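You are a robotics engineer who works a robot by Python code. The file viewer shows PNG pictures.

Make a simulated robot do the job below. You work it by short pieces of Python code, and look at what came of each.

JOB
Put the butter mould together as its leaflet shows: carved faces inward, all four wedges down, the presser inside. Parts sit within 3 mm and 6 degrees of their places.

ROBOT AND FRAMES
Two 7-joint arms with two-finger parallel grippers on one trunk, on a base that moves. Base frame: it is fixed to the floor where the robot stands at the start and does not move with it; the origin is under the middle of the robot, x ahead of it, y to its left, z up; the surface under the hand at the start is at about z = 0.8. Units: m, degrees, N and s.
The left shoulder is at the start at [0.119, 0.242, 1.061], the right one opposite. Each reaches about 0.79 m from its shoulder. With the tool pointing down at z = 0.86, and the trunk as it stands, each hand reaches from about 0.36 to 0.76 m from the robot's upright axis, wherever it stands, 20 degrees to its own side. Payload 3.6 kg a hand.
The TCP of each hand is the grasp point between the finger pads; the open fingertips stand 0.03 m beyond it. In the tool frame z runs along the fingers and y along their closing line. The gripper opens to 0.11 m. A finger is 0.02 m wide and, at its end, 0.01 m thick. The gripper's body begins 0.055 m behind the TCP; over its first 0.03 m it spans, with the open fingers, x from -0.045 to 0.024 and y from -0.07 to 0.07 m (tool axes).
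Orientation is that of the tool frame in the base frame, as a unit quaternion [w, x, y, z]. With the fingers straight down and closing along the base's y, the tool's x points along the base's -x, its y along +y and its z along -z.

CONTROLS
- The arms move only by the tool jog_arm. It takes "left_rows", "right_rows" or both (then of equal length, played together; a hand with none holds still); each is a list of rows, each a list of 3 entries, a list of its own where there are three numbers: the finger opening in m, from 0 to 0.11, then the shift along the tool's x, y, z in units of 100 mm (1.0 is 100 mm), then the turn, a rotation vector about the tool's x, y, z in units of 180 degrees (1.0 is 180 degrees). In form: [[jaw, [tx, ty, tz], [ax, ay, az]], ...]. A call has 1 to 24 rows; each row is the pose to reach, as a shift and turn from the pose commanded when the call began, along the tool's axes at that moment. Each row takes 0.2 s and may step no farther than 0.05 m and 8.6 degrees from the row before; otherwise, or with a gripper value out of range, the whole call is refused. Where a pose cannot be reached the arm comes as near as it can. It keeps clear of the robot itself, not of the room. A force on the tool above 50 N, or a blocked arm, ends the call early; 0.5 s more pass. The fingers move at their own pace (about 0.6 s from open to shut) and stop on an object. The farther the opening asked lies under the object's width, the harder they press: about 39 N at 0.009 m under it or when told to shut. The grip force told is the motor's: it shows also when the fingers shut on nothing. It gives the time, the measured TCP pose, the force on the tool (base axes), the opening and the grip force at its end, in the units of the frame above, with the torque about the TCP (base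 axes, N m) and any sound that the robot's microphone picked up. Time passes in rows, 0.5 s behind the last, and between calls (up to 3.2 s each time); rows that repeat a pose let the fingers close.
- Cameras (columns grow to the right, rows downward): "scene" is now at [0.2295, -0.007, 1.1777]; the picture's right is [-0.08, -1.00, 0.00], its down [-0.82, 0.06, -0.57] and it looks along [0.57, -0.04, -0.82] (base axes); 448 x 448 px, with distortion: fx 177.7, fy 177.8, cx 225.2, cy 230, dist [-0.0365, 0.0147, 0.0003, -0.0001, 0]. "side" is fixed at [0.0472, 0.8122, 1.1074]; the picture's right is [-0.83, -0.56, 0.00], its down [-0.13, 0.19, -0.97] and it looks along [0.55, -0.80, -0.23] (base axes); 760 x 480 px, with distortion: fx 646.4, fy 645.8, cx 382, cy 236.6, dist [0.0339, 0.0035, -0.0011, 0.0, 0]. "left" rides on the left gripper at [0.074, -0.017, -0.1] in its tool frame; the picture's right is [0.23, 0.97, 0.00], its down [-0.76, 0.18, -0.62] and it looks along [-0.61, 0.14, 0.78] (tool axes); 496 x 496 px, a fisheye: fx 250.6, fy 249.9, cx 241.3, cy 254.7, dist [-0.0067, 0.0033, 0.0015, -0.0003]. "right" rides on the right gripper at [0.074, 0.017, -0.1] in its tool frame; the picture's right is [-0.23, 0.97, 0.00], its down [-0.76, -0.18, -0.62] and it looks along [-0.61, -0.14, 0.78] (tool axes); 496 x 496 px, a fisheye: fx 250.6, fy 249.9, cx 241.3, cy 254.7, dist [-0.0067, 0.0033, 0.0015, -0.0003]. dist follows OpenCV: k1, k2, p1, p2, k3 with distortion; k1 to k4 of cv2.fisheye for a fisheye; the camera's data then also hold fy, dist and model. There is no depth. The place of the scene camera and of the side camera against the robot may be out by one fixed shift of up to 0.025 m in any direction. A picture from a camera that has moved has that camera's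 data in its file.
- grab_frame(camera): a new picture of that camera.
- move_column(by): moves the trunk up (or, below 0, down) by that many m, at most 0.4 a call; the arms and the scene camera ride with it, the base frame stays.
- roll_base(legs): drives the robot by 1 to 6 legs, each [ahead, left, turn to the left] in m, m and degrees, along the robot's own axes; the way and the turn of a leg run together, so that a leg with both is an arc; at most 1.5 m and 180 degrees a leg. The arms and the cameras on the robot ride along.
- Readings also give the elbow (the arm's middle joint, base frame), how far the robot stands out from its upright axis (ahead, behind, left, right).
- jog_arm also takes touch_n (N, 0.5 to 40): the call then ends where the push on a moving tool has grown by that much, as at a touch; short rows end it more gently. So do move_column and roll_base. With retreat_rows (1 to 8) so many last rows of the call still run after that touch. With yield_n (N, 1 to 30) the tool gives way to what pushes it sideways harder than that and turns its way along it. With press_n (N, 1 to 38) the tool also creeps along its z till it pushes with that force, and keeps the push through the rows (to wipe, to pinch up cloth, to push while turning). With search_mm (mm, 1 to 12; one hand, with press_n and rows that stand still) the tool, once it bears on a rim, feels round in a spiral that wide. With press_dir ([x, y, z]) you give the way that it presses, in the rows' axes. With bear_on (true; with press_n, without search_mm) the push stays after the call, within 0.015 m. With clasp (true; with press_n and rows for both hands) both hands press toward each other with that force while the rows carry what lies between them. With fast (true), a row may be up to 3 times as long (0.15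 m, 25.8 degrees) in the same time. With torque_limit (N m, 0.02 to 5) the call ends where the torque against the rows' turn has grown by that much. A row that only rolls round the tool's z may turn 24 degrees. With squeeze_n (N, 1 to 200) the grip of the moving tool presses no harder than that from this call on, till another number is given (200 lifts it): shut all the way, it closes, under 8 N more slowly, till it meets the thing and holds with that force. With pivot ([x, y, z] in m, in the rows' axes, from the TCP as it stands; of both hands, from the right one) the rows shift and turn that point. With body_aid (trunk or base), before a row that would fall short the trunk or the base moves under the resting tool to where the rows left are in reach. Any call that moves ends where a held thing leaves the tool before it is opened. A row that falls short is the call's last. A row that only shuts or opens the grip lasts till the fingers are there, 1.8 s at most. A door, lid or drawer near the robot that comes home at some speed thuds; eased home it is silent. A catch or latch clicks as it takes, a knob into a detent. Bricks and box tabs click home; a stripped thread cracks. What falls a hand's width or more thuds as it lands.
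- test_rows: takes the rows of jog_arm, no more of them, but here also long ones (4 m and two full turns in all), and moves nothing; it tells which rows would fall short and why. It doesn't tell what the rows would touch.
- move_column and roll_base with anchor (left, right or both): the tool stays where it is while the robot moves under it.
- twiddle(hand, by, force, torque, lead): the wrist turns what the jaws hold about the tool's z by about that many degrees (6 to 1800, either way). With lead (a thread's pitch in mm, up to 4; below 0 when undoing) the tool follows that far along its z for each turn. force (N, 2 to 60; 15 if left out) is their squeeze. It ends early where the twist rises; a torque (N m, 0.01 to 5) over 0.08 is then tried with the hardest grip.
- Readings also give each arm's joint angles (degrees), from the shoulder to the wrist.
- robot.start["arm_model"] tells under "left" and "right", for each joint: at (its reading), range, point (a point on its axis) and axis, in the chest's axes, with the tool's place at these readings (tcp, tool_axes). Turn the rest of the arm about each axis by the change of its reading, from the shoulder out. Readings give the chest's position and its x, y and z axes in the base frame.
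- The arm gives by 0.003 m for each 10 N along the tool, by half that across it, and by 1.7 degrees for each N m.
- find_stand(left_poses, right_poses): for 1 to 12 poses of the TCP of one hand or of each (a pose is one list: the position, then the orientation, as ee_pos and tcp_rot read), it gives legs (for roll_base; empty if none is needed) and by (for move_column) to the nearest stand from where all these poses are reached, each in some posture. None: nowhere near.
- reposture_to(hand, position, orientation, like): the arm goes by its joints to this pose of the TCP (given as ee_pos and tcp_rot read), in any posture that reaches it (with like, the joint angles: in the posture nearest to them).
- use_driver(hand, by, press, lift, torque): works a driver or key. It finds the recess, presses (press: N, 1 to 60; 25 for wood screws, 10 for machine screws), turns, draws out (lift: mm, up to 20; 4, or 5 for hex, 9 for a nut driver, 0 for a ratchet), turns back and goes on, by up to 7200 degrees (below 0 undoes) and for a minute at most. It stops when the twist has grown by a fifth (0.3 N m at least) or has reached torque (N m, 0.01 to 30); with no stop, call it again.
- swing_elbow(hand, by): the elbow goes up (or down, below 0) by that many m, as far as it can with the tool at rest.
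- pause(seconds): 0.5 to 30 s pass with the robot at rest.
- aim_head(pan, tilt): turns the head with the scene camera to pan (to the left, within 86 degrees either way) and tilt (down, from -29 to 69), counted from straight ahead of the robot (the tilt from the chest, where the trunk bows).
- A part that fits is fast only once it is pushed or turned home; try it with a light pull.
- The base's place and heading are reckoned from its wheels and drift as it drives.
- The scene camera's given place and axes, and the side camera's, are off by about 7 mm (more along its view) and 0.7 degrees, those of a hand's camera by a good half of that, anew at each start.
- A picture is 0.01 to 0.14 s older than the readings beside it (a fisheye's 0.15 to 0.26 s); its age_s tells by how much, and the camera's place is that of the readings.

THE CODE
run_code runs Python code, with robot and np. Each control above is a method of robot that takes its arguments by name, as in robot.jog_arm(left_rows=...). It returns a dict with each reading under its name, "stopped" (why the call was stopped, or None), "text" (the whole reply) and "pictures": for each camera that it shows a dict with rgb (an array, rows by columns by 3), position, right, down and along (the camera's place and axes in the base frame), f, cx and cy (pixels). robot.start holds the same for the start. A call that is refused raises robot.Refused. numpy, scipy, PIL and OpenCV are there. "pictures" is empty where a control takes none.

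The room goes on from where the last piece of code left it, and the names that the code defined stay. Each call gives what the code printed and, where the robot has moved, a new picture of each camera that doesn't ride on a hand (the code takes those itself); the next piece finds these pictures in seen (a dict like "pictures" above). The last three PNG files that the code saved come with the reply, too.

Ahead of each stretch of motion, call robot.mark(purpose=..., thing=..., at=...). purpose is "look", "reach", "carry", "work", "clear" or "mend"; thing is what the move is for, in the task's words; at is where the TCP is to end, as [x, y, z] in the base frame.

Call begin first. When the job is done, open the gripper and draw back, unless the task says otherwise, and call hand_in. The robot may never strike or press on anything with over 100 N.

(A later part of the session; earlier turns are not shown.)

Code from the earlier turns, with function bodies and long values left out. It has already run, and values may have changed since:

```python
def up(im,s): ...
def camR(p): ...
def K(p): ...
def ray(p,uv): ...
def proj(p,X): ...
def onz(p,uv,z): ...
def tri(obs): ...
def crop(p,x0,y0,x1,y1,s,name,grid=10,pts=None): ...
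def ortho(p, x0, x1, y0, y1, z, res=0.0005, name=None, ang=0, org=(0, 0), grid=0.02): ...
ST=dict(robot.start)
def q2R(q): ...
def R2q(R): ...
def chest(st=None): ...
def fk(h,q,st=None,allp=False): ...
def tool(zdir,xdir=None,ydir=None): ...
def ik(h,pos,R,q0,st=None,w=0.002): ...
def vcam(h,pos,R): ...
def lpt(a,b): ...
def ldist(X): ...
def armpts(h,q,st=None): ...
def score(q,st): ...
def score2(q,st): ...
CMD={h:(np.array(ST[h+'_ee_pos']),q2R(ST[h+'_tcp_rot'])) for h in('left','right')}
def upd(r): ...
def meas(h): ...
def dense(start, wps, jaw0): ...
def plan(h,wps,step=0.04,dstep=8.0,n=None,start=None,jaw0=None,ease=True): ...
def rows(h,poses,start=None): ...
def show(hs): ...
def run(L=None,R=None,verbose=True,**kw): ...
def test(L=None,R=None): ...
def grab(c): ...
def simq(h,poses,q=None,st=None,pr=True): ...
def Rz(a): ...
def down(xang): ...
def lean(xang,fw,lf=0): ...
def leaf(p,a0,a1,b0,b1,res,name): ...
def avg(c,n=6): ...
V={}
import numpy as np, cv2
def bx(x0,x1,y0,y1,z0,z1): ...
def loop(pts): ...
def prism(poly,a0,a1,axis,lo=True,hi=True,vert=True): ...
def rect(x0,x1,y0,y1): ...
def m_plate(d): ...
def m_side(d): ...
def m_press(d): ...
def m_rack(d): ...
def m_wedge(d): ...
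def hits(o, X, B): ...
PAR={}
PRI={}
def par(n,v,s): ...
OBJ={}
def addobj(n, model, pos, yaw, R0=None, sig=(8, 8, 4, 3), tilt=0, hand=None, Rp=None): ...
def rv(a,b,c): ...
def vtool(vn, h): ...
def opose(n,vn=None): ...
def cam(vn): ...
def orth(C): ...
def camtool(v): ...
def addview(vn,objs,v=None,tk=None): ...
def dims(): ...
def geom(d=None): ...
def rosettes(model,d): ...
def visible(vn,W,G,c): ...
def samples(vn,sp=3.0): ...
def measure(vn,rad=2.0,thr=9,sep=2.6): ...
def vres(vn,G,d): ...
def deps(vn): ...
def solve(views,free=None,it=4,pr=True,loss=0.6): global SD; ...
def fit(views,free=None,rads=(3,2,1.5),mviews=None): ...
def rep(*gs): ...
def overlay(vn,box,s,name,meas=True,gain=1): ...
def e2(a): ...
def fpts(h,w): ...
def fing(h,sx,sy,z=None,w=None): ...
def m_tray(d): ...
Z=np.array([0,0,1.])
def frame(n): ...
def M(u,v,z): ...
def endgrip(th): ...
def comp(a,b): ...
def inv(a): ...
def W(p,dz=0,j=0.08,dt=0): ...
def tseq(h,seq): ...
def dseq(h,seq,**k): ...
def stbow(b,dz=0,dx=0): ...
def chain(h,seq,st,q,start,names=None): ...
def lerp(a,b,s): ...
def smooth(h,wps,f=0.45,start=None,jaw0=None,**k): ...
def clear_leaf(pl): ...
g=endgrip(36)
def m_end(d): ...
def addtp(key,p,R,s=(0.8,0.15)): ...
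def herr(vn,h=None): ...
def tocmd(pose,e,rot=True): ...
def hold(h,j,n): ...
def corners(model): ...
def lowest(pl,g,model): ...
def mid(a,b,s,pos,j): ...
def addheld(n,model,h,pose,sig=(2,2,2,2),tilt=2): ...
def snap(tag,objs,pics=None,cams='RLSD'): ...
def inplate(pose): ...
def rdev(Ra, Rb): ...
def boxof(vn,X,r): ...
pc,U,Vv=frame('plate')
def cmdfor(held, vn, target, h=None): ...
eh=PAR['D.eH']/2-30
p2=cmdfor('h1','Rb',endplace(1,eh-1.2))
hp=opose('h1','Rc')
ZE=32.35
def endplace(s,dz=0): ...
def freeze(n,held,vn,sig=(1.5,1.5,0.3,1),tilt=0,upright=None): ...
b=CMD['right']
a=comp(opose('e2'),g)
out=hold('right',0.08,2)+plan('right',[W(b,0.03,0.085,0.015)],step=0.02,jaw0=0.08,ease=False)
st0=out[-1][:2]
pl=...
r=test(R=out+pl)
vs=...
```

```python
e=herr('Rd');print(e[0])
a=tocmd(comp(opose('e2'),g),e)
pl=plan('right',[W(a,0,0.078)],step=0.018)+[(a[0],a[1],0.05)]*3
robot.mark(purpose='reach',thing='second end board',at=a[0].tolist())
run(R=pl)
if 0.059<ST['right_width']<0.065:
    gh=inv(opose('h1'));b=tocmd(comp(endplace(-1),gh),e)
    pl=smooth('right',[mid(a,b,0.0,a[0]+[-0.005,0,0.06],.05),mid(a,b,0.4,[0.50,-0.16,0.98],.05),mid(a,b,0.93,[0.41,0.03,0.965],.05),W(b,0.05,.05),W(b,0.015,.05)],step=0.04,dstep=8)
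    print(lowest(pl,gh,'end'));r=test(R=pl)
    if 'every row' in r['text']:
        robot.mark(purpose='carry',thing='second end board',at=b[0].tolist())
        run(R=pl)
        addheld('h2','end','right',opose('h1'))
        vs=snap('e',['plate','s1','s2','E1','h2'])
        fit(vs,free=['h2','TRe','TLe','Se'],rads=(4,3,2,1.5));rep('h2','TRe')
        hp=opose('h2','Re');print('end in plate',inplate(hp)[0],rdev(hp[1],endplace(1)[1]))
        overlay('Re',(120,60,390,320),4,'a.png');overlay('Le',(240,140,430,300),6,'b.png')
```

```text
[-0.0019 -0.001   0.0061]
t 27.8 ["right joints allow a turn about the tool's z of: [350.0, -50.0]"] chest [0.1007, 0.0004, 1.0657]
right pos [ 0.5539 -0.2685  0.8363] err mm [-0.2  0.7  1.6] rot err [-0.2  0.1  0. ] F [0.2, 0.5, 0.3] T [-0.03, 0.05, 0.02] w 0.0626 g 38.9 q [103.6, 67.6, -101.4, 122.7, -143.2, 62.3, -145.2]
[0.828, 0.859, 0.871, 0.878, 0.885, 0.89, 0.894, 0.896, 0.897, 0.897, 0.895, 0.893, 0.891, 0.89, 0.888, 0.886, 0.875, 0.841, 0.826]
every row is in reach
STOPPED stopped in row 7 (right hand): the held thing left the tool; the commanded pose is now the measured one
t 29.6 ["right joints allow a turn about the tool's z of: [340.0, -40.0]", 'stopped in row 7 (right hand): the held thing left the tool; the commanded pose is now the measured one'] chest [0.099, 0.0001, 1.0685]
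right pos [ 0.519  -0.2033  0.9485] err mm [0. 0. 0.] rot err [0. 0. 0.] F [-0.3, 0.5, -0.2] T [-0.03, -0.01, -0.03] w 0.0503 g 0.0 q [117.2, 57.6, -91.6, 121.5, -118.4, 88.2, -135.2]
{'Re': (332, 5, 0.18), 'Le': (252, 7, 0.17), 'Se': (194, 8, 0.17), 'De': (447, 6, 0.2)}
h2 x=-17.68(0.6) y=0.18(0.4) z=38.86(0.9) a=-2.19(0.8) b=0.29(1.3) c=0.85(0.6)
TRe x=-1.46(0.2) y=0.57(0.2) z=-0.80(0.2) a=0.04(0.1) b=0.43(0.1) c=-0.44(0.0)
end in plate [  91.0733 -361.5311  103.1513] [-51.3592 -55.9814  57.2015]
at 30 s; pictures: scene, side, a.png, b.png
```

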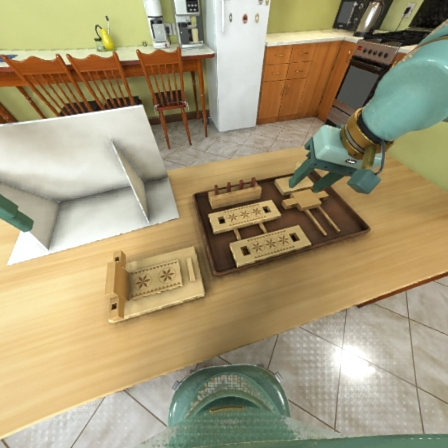

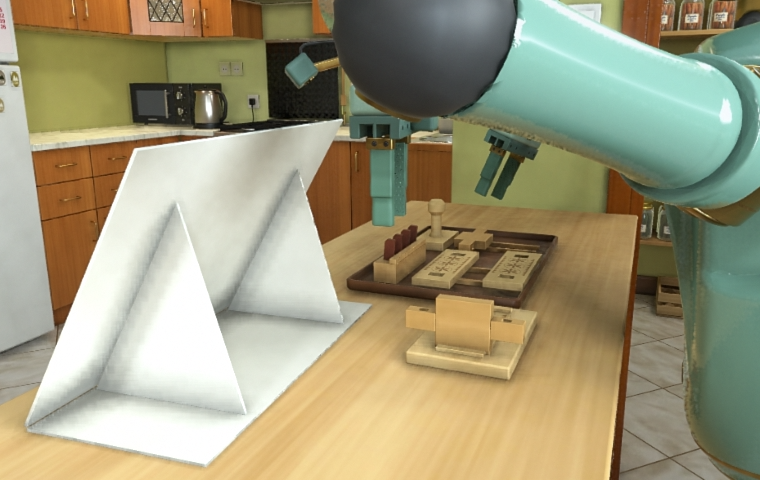

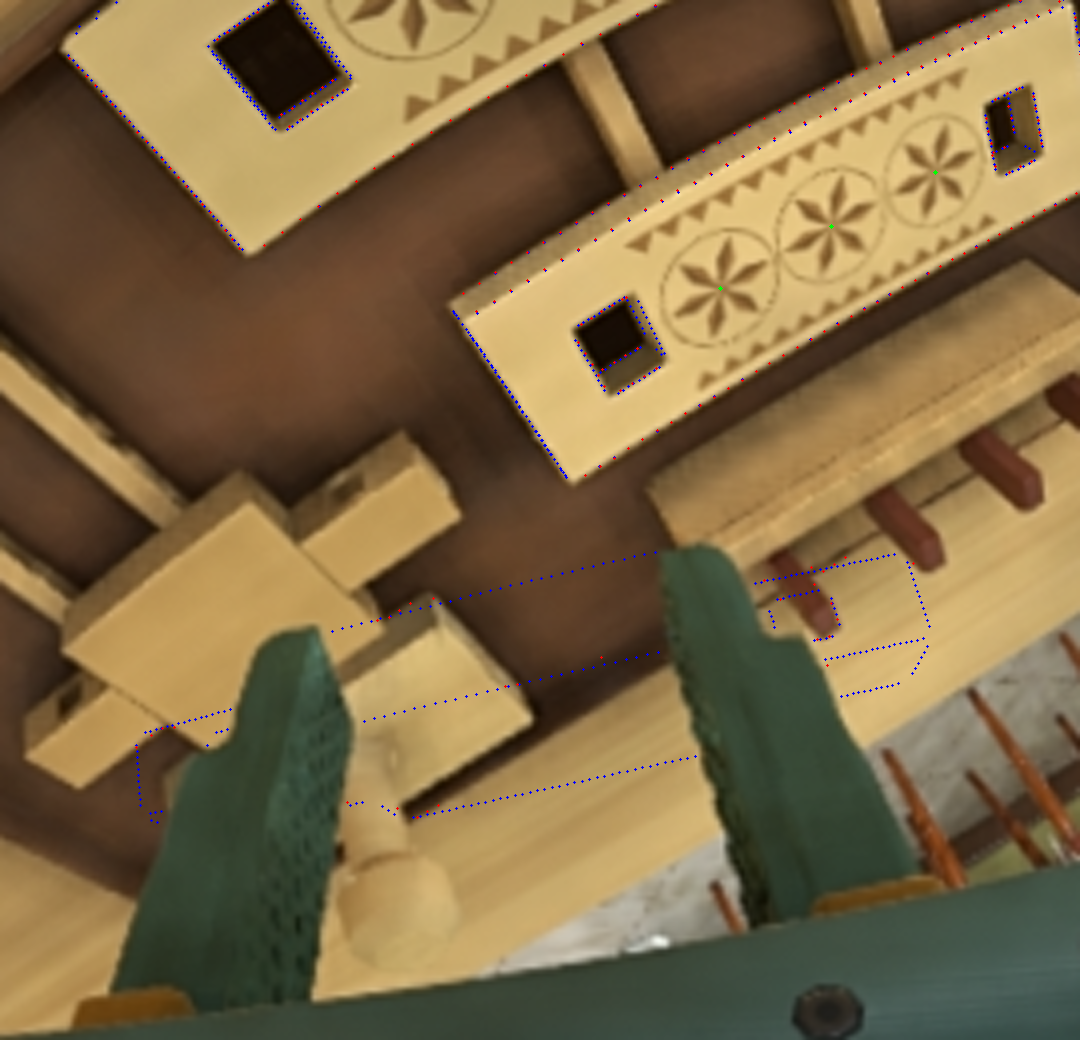

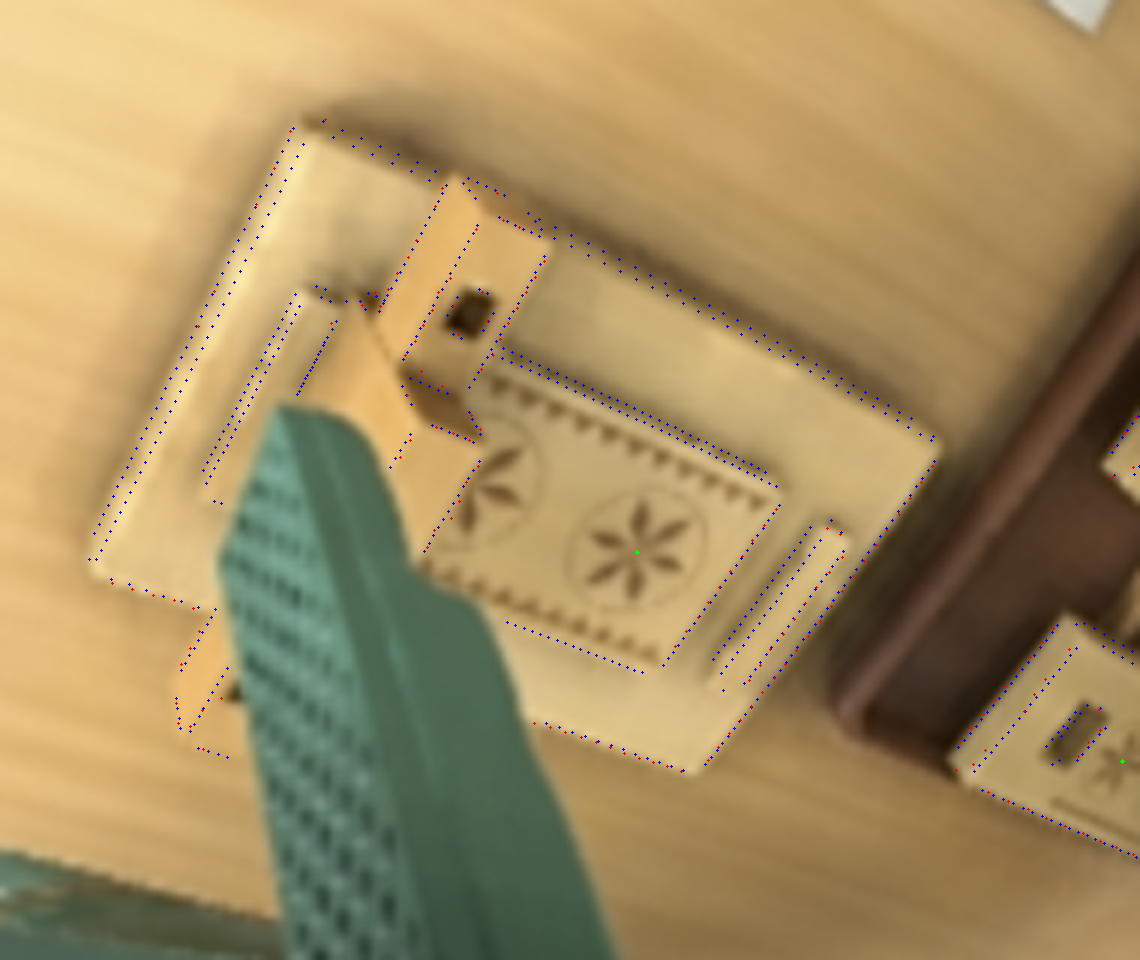

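```python
def settle(s=0.5):
    r=robot.pause(seconds=s);upd(r);return r
r=settle();print(r['text'])
for vn in('L1','L2','R1','L3','Ra','Rd','Re','R2'):
    for k in 'xyz': PRI['T'+vn+'.'+k]=(0,3)
    for k in 'abc': PRI['T'+vn+'.'+k]=(0,0.5)
t,R=opose('e2');addobj('e2b','end',t*1000,PAR['e2.a'],sig=(10,10,0.5,8))
vs=snap('f',['plate','s1','s2','e2b','E1','pr','rack'])
V['Lf']['skip']=['e2b','pr']
for vn in vs: V[vn]['skip']=list(V[vn].get('skip',[]))+['e2b']
fit(vs,free=['TRf','TLf','Sf'],rads=(3,2,1.5));rep('TRf','TLf','Sf')
overlay('Rf',(100,60,400,320),4,'a.png');overlay('Sf',(260,150,380,260),9,'b.png')
```

```text
time_s: 30.1
left_ee_pos: [0.3992, 0.3005, 1.0102]
left_tcp_rot: [0.001, 0.984, 0.176, -0.001]
left_contact_force: [0.1, -0.1, 0.0]
left_mean force: [-0.42, 0.04, 0.27]
left_ft_torque: [0.0, 0.0, 0.0]
left_width: 0.0405
left_grip_force: 0.0
left_joint angles: [145.2, 69.9, -105.2, 127.5, 156.7, -123.1, -59.1]
left_elbow: [0.2259, 0.5263, 1.1437]
right_ee_pos: [0.5191, -0.203, 0.9484]
right_tcp_rot: [0.16, 0.045, 0.979, 0.116]
right_contact_force: [-0.7, -0.4, -0.5]
right_mean force: [-0.36, -0.18, 0.14]
right_ft_torque: [0.03, -0.01, 0.02]
right_width: 0.0503
right_grip_force: 0.1
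right_joint angles: [117.2, 57.6, -91.6, 121.5, -118.4, 88.2, -135.2]
right_elbow: [0.3053, -0.4897, 1.0986]
trunk travel left (down, up): [-0.182, 0.581]
robot x, y, heading: [-0.0008, -0.0025, -0.0]
stands out: [0.543, 0.277, 0.593, 0.552]
chest position: [0.0991, 0.0003, 1.0685]
chest axes: [[0.9619, 0.0, -0.2734], [0.0, 1.0, -0.0002], [0.2734, 0.0002, 0.9619]]
head pan, tilt: [-4.4, 55.0]
{'Rf': (469, 5, 0.21), 'Lf': (297, 7, 0.16), 'Sf': (268, 8, 0.15), 'Df': (520, 6, 0.2)}
TRf x=-0.98(0.2) y=-0.49(0.1) z=-0.30(0.2) a=0.02(0.1) b=0.14(0.1) c=-0.03(0.0)
TLf x=0.32(0.4) y=-1.06(0.2) z=0.18(0.5) a=0.00(0.1) b=0.08(0.1) c=0.04(0.0)
Sf x=-0.24(0.4) y=-0.04(0.5) z=0.17(0.3) a=-0.01(0.1) b=0.01(0.1) c=0.02(0.0)
at 30 s; pictures: scene, side, a.png, b.png
```

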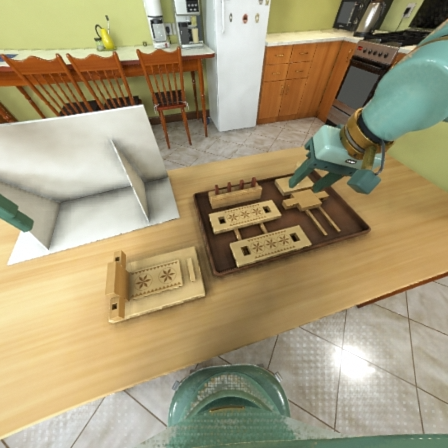

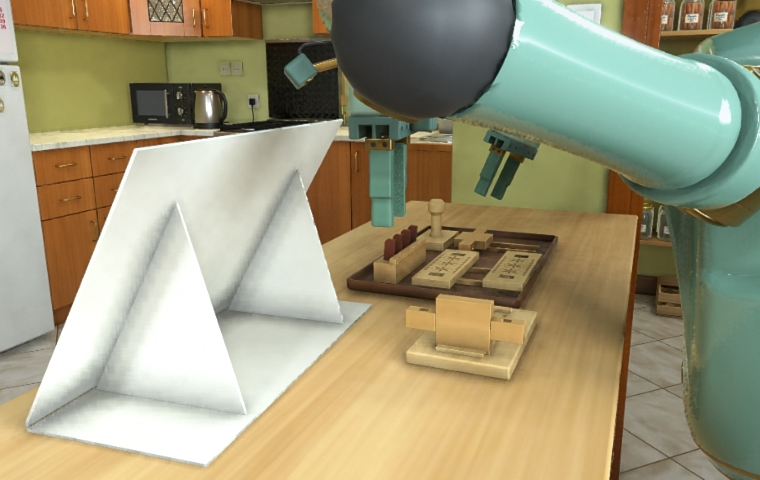

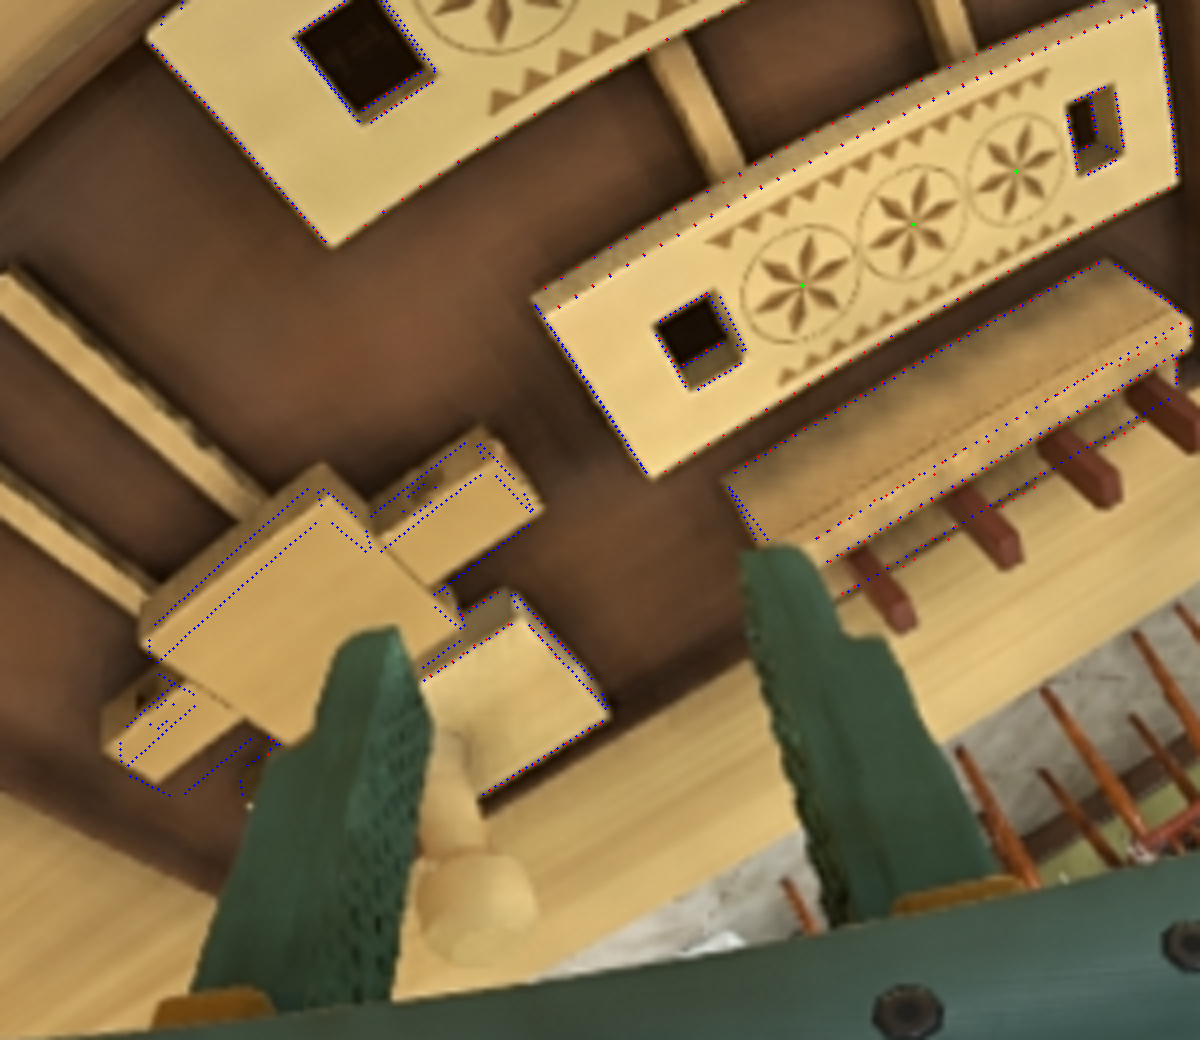

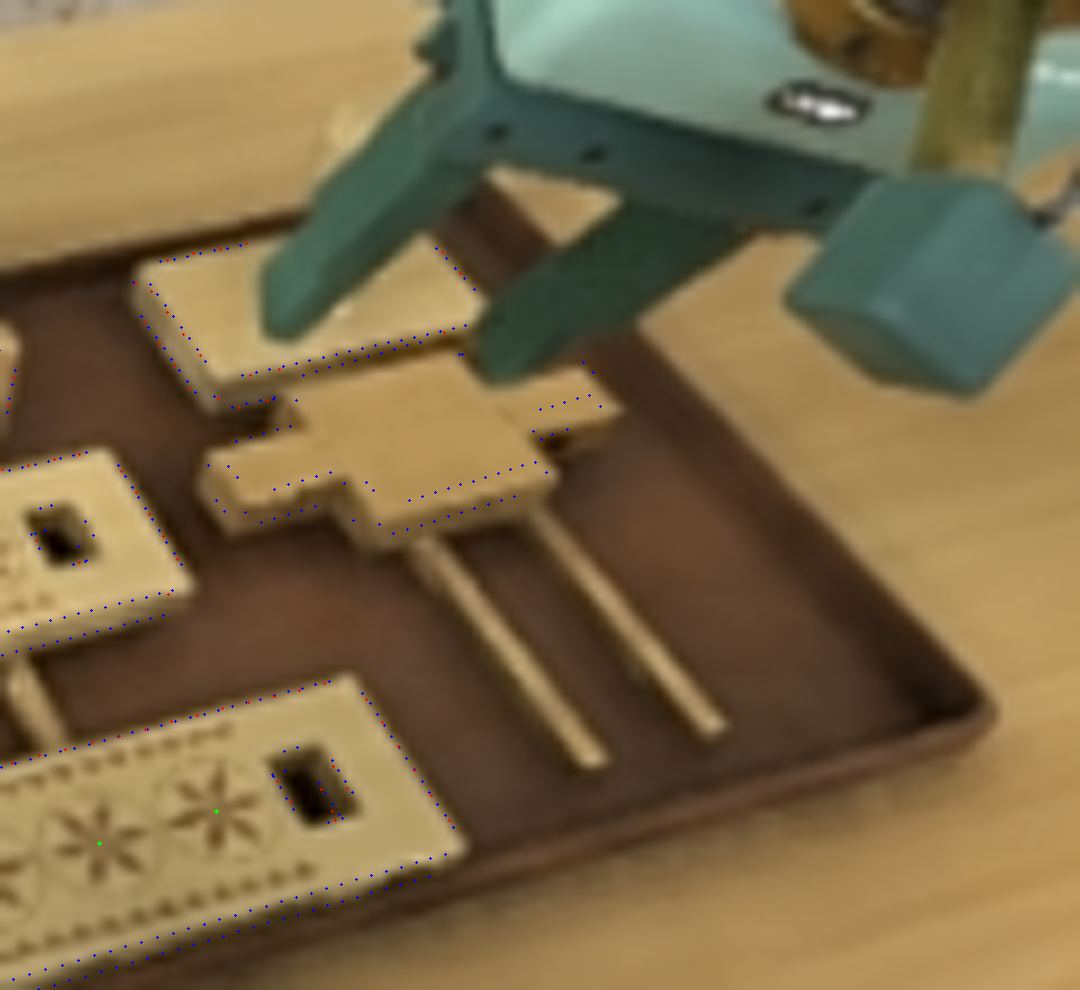

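```python
for vn in('Rf','Sf','Df'): V[vn]['skip']=['rack']
PAR['e2b.x']-=6.5;PAR['e2b.y']-=2;PAR['e2b.a']-=2
fit(vs,free=['TRf','TLf','Sf','e2b'],rads=(4,3,2,1.5));rep('e2b','e2')
overlay('Rf',(100,130,260,280),7,'a.png',gain=1.2)
t,R=opose('e2b');c=cam('Rf')
im=ortho(c,-0.13,0.05,-0.08,0.08,0.8135,0.0002,'b.png',ang=PAR['e2b.a'],org=t[:2],grid=0.01)
t,R=opose('e2');ortho(cam('Rd'),-0.08,0.02,-0.06,0.06,0.8135,0.0002,'c.png',ang=PAR['e2.a'],org=t[:2],grid=0.01);
```

```text
{'Rf': (452, 5, 0.16), 'Lf': (299, 7, 0.16), 'Sf': (242, 8, 0.15), 'Df': (497, 6, 0.19)}
e2b x=583.33(0.3) y=-257.79(0.3) z=821.20(0.3) a=12.52(0.2)
e2 x=589.85(0.0) y=-259.17(0.0) z=821.14(0.0) a=16.38(0.0)
at 30 s; pictures: a.png, b.png, c.png
```

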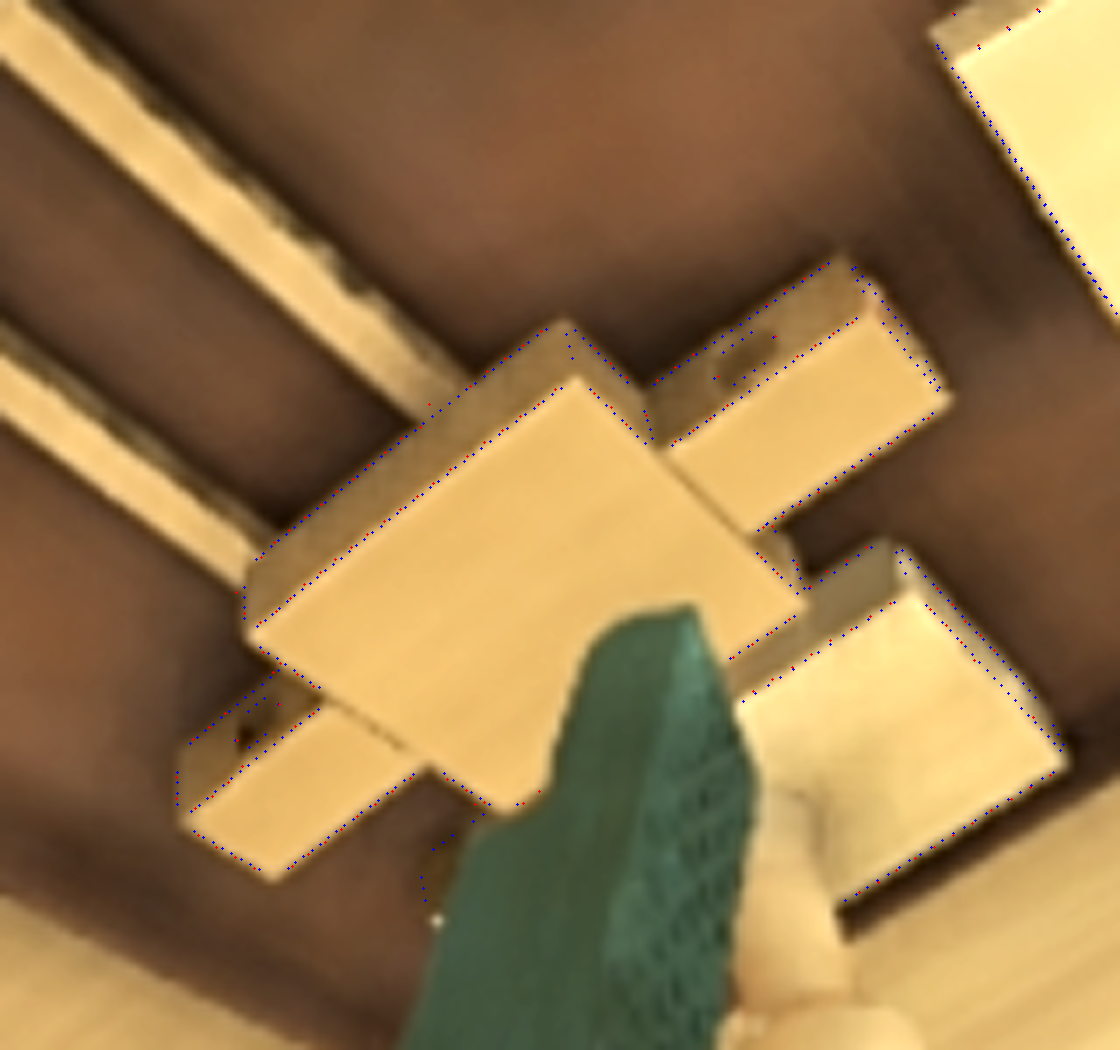

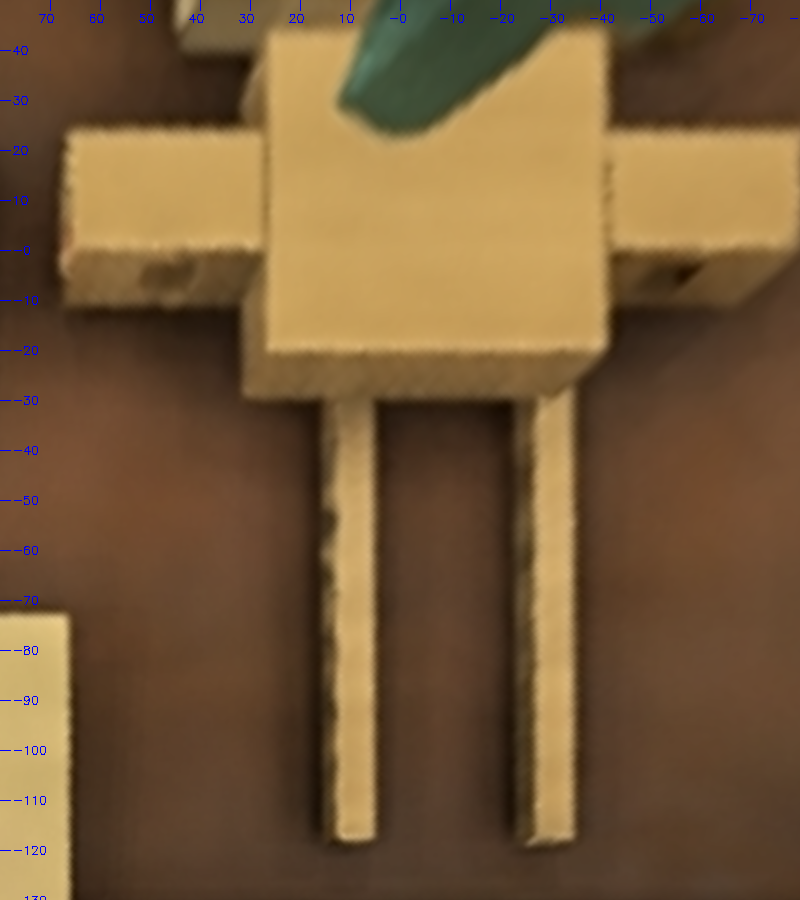

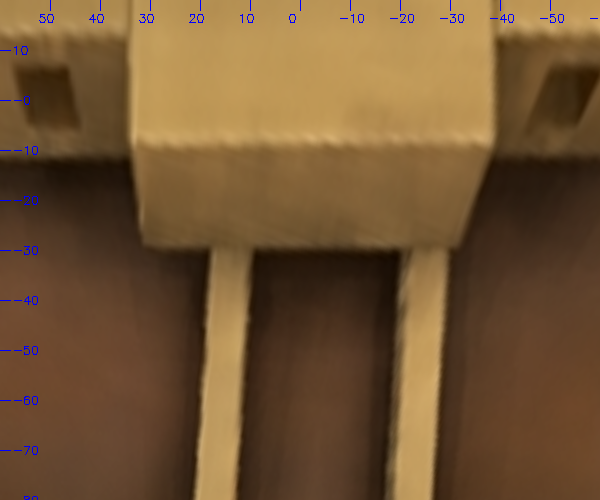

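```python
t,R=opose('e2b');tgt=(t-R[:,1]*0.006,R);gh=inv(opose('h1'))
gh=(gh[0]*[1,0,1],g[1]);a=comp(tgt,gh);print(a[0],gh[0],g[0])
c0=CMD['right']
pl=smooth('right',[mid(c0,a,0.9,a[0]+[0,0.008,0.07],.088),W(a,0.028,0.088)],step=0.03,dstep=8)
robot.mark(purpose='mend',thing='second end board',at=a[0].tolist())
run(R=pl);settle();show(['right'])
vs=snap('g',['s1','s2','e2b','pr'],cams='R')
fit(vs,free=['TRg'],rads=(3,2,1.5));rep('TRg');print(herr('Rg')[0]*1000)
overlay('Rg',(140,100,400,300),5,'a.png',gain=1.2)
```

```text
[ 0.5471 -0.272   0.8425] [-0.0384  0.      0.0213] [-0.0392  0.      0.0196]
t 31.9 ["right joints allow a turn about the tool's z of: [350.0, -30.0]"] chest [0.099, 0.0001, 1.0685]
right pos [ 0.5459 -0.2724  0.8678] err mm [-1.2 -0.4 -2.7] rot err [-0.4  0.4 -0.2] F [-0.1, -0.6, 0.2] T [0.01, 0.01, 0.01] w 0.0885 g 0.1 q [107.5, 68.1, -100.1, 125.6, -142.8, 70.0, -144.3]
right pos [ 0.546  -0.2723  0.8681] err mm [-1.1 -0.3 -2.4] rot err [-0.4  0.4 -0.2] F [-0.4, 0.3, 0.0] T [-0.01, 0.0, 0.04] w 0.0885 g 0.1 q [107.6, 68.1, -100.1, 125.6, -142.7, 70.1, -144.3]
{'Rg': (536, 2, 0.22)}
TRg x=0.44(0.1) y=-0.07(0.1) z=-0.22(0.1) a=-0.04(0.0) b=0.14(0.1) c=-0.01(0.0)
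[-0.8833 -0.1376 -0.6418]
at 32 s; pictures: scene, side, a.png
```

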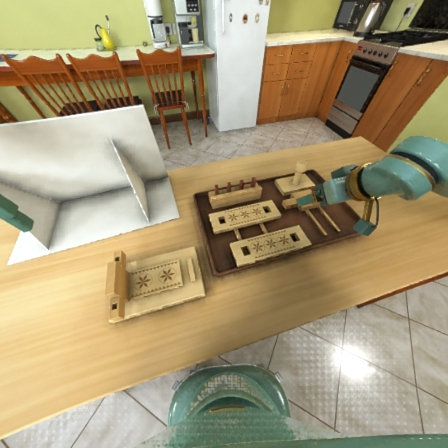

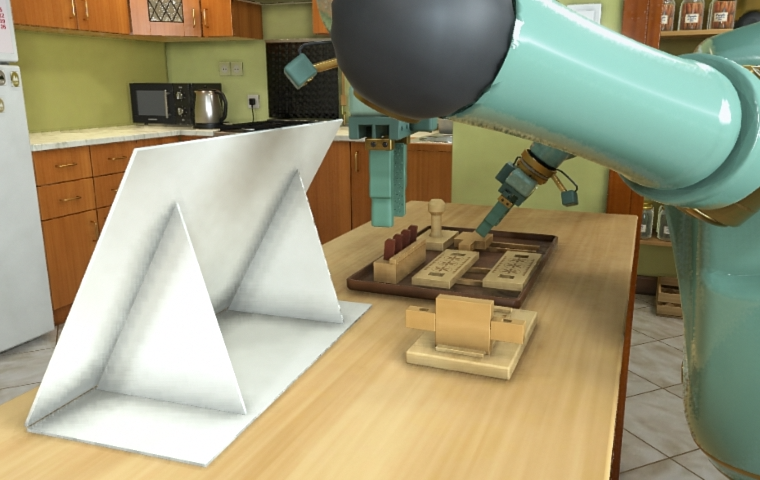

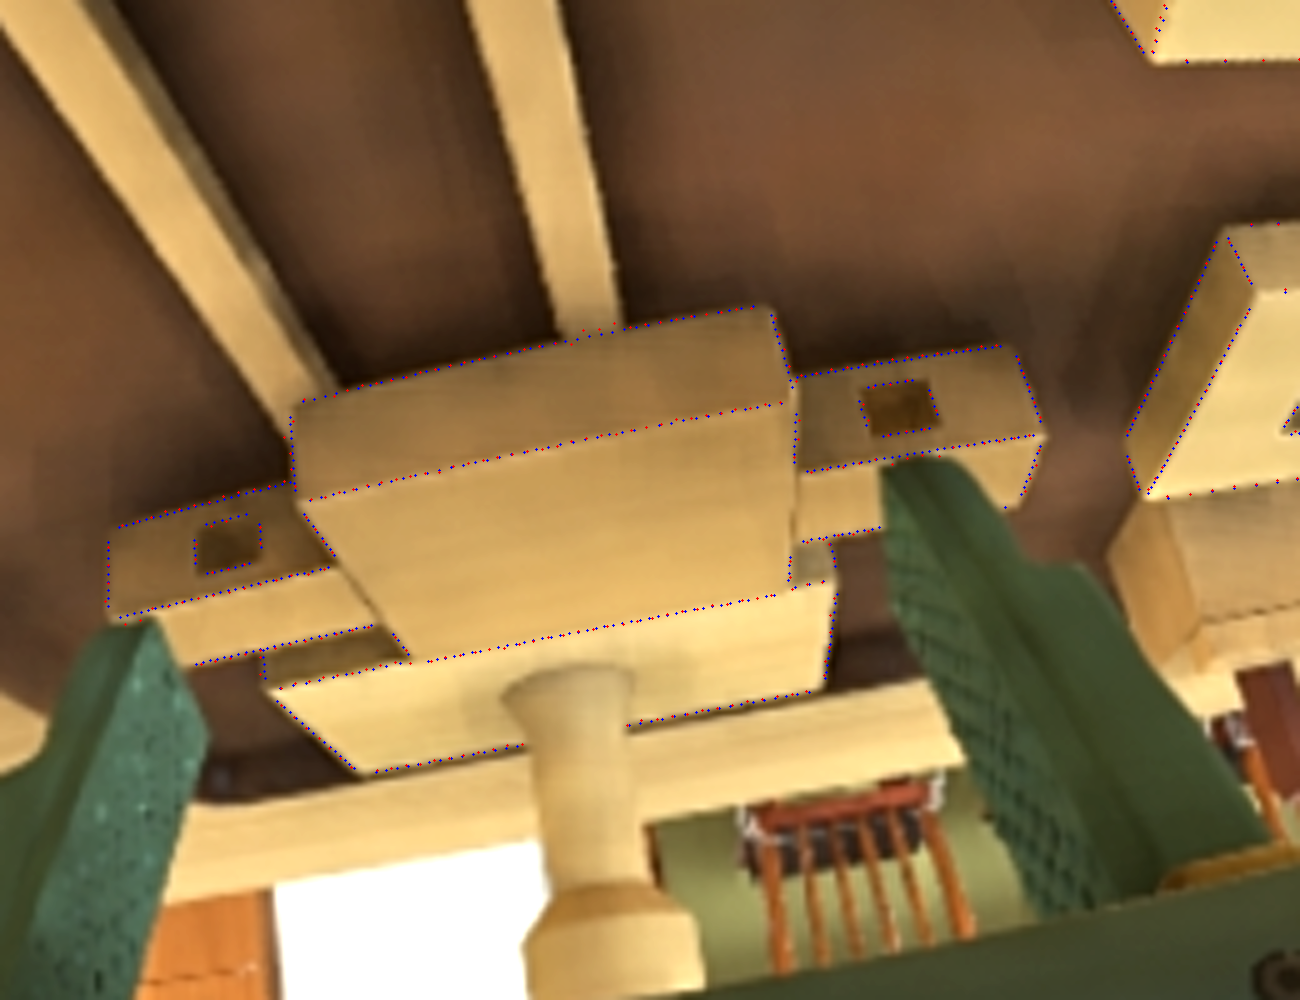

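```python
e=herr('Rg');a=tocmd(comp(tgt,gh),e)
pl=plan('right',[W(a,0,0.086)],step=0.014)+[(a[0],a[1],j) for j in(0.072,0.06,0.05,0.05)]
run(R=pl)
Rv=avg('right');up(Rv['rgb'],2).save('a.png')
if 0.059<ST['right_width']<0.065:
    robot.mark(purpose='carry',thing='second end board',at=comp(endplace(-1),gh)[0].tolist())
    run(R=[W(a,dz,0.05) for dz in(0.004,0.012,0.024,0.036)])
    Rv=avg('right');up(Rv['rgb'],2).save('b.png')
```

```text
t 34.4 ["right joints allow a turn about the tool's z of: [340.0, -50.0]"] chest [0.0989, 0.0001, 1.0685]
right pos [ 0.5475 -0.2725  0.8424] err mm [-0.5 -0.7 -0.7] rot err [-0.2  0.3 -0.6] F [0.4, -0.9, 1.6] T [0.06, -0.02, 0.01] w 0.0628 g 38.4 q [103.4, 67.8, -100.9, 124.6, -146.5, 66.1, -140.9]
t 35.6 ["right joints allow a turn about the tool's z of: [350.0, -30.0]"] chest [0.099, 0.0, 1.0685]
right pos [ 0.5461 -0.2742  0.8783] err mm [-1.9 -2.4 -0.8] rot err [-0.3  0.5 -0.5] F [1.0, 0.3, -0.9] T [-0.05, 0.0, -0.01] w 0.0628 g 38.8 q [107.8, 68.8, -98.7, 125.9, -141.6, 70.5, -145.3]
at 36 s; pictures: scene, side, a.png, b.png
```

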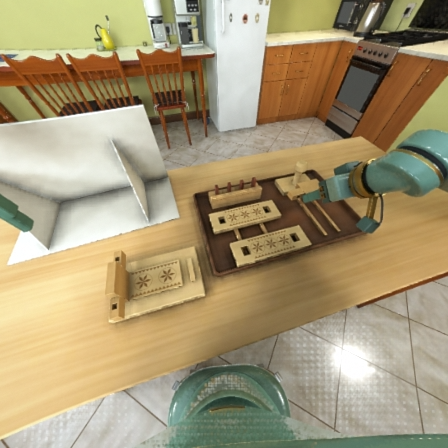

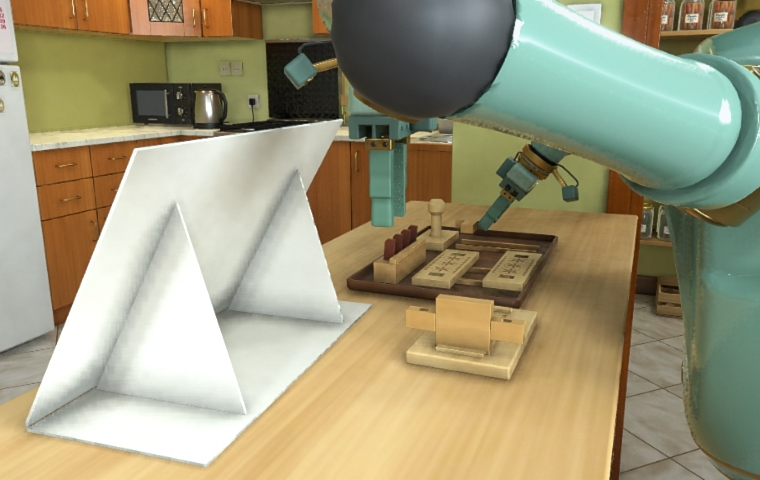

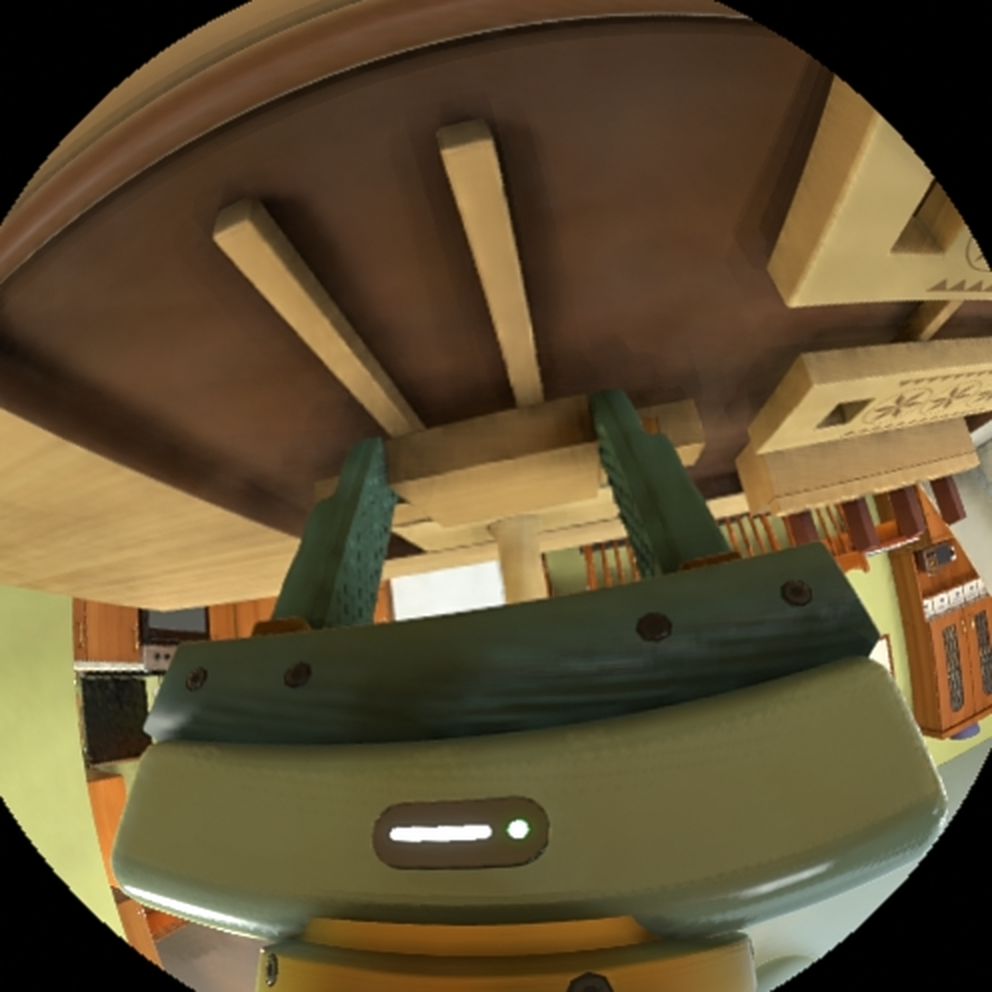

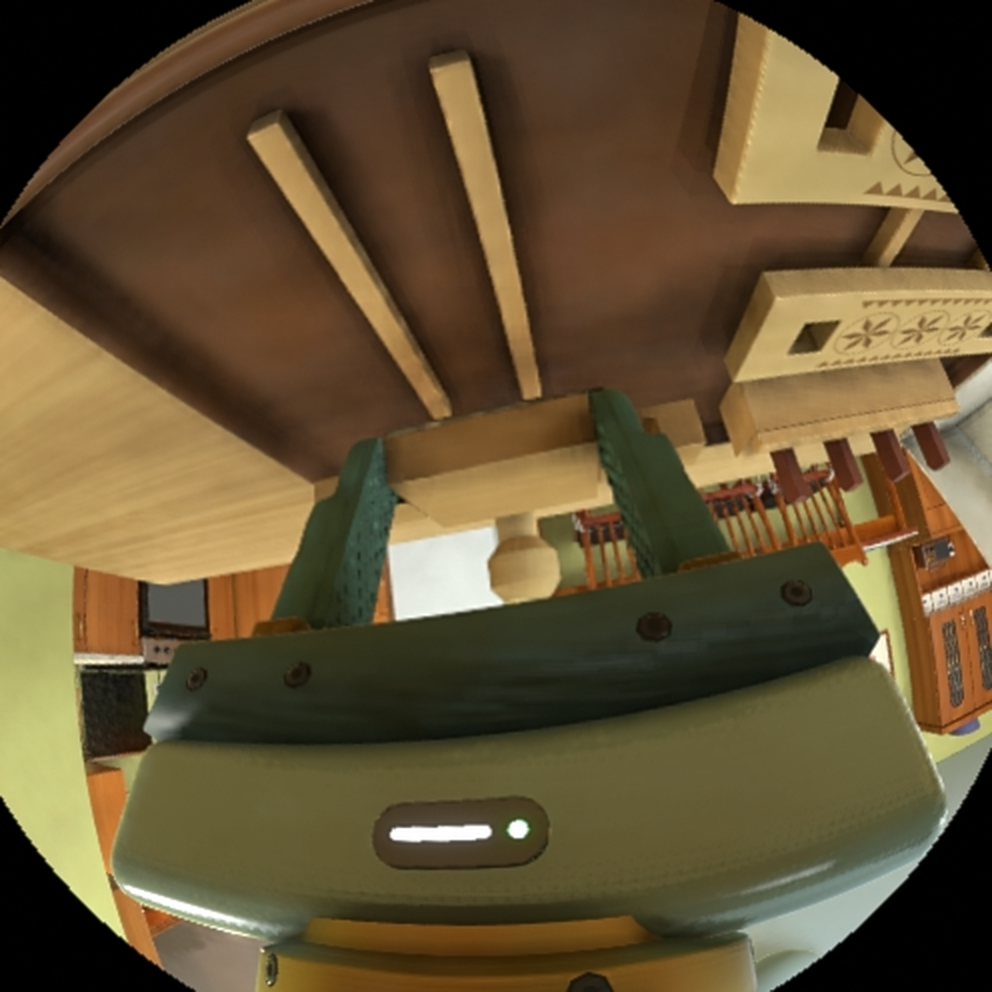

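```python
a=CMD['right'];gh=inv(opose('h1'));b=tocmd(comp(endplace(-1),gh),e)
pl=smooth('right',[mid(a,b,0.08,a[0]+[-0.012,0.01,0.055],.05),mid(a,b,0.45,[0.49,-0.15,0.98],.05),mid(a,b,0.93,[0.41,0.03,0.965],.05),W(b,0.05,.05),W(b,0.015,.05)],step=0.035,dstep=8)
print(lowest(pl,gh,'end'));r=test(R=pl)
if 'every row' in r['text']:
    r=run(R=pl);settle()
    addheld('h2','end','right',opose('h1'))
    vs=snap('h',['plate','s1','s2','E1','h2'])
    fit(vs,free=['h2','TRh','TLh','Sh'],rads=(4,3,2,1.5));rep('h2','TRh')
    hp=opose('h2','Rh');print('end in plate',inplate(hp)[0],rdev(hp[1],endplace(1)[1]),herr('Rh')[0]*1000)
    overlay('Rh',(120,60,390,320),4,'a.png');overlay('Lh',(240,140,430,300),6,'b.png')
```

```text
[0.866, 0.886, 0.892, 0.895, 0.897, 0.898, 0.899, 0.899, 0.898, 0.896, 0.894, 0.892, 0.89, 0.889, 0.887, 0.876, 0.846, 0.833]
every row is in reach
t 39.6 ["right joints allow a turn about the tool's z of: [250.0, -130.0]"] chest [0.0988, 0.0002, 1.069]
right pos [0.4005 0.0532 0.8992] err mm [ 1.7 -0.8 -1.8] rot err [-0.2  0.  -0.1] F [0.0, -0.7, -0.8] T [0.01, -0.04, 0.0] w 0.0628 g 37.8 q [82.7, 30.7, -75.4, 119.8, -103.0, 58.9, -39.0]
{'Rh': (392, 1, 0.25), 'Lh': (261, 4, 0.15), 'Sh': (152, 4, 0.16), 'Dh': (396, 0, 0.17)}
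h2 x=-19.38(0.1) y=1.08(0.2) z=41.59(0.2) a=-1.48(0.2) b=-0.44(0.2) c=-0.03(0.2)
TRh x=-0.21(0.2) y=-1.35(0.2) z=0.28(0.2) a=0.12(0.1) b=-0.05(0.1) c=-0.09(0.0)
end in plate [  2.78   -63.4948  44.23  ] [ 0.0613 -2.1524  0.5655] [ 1.0914 -1.4255 -2.1554]
at 40 s; pictures: scene, side, a.png, b.png
```

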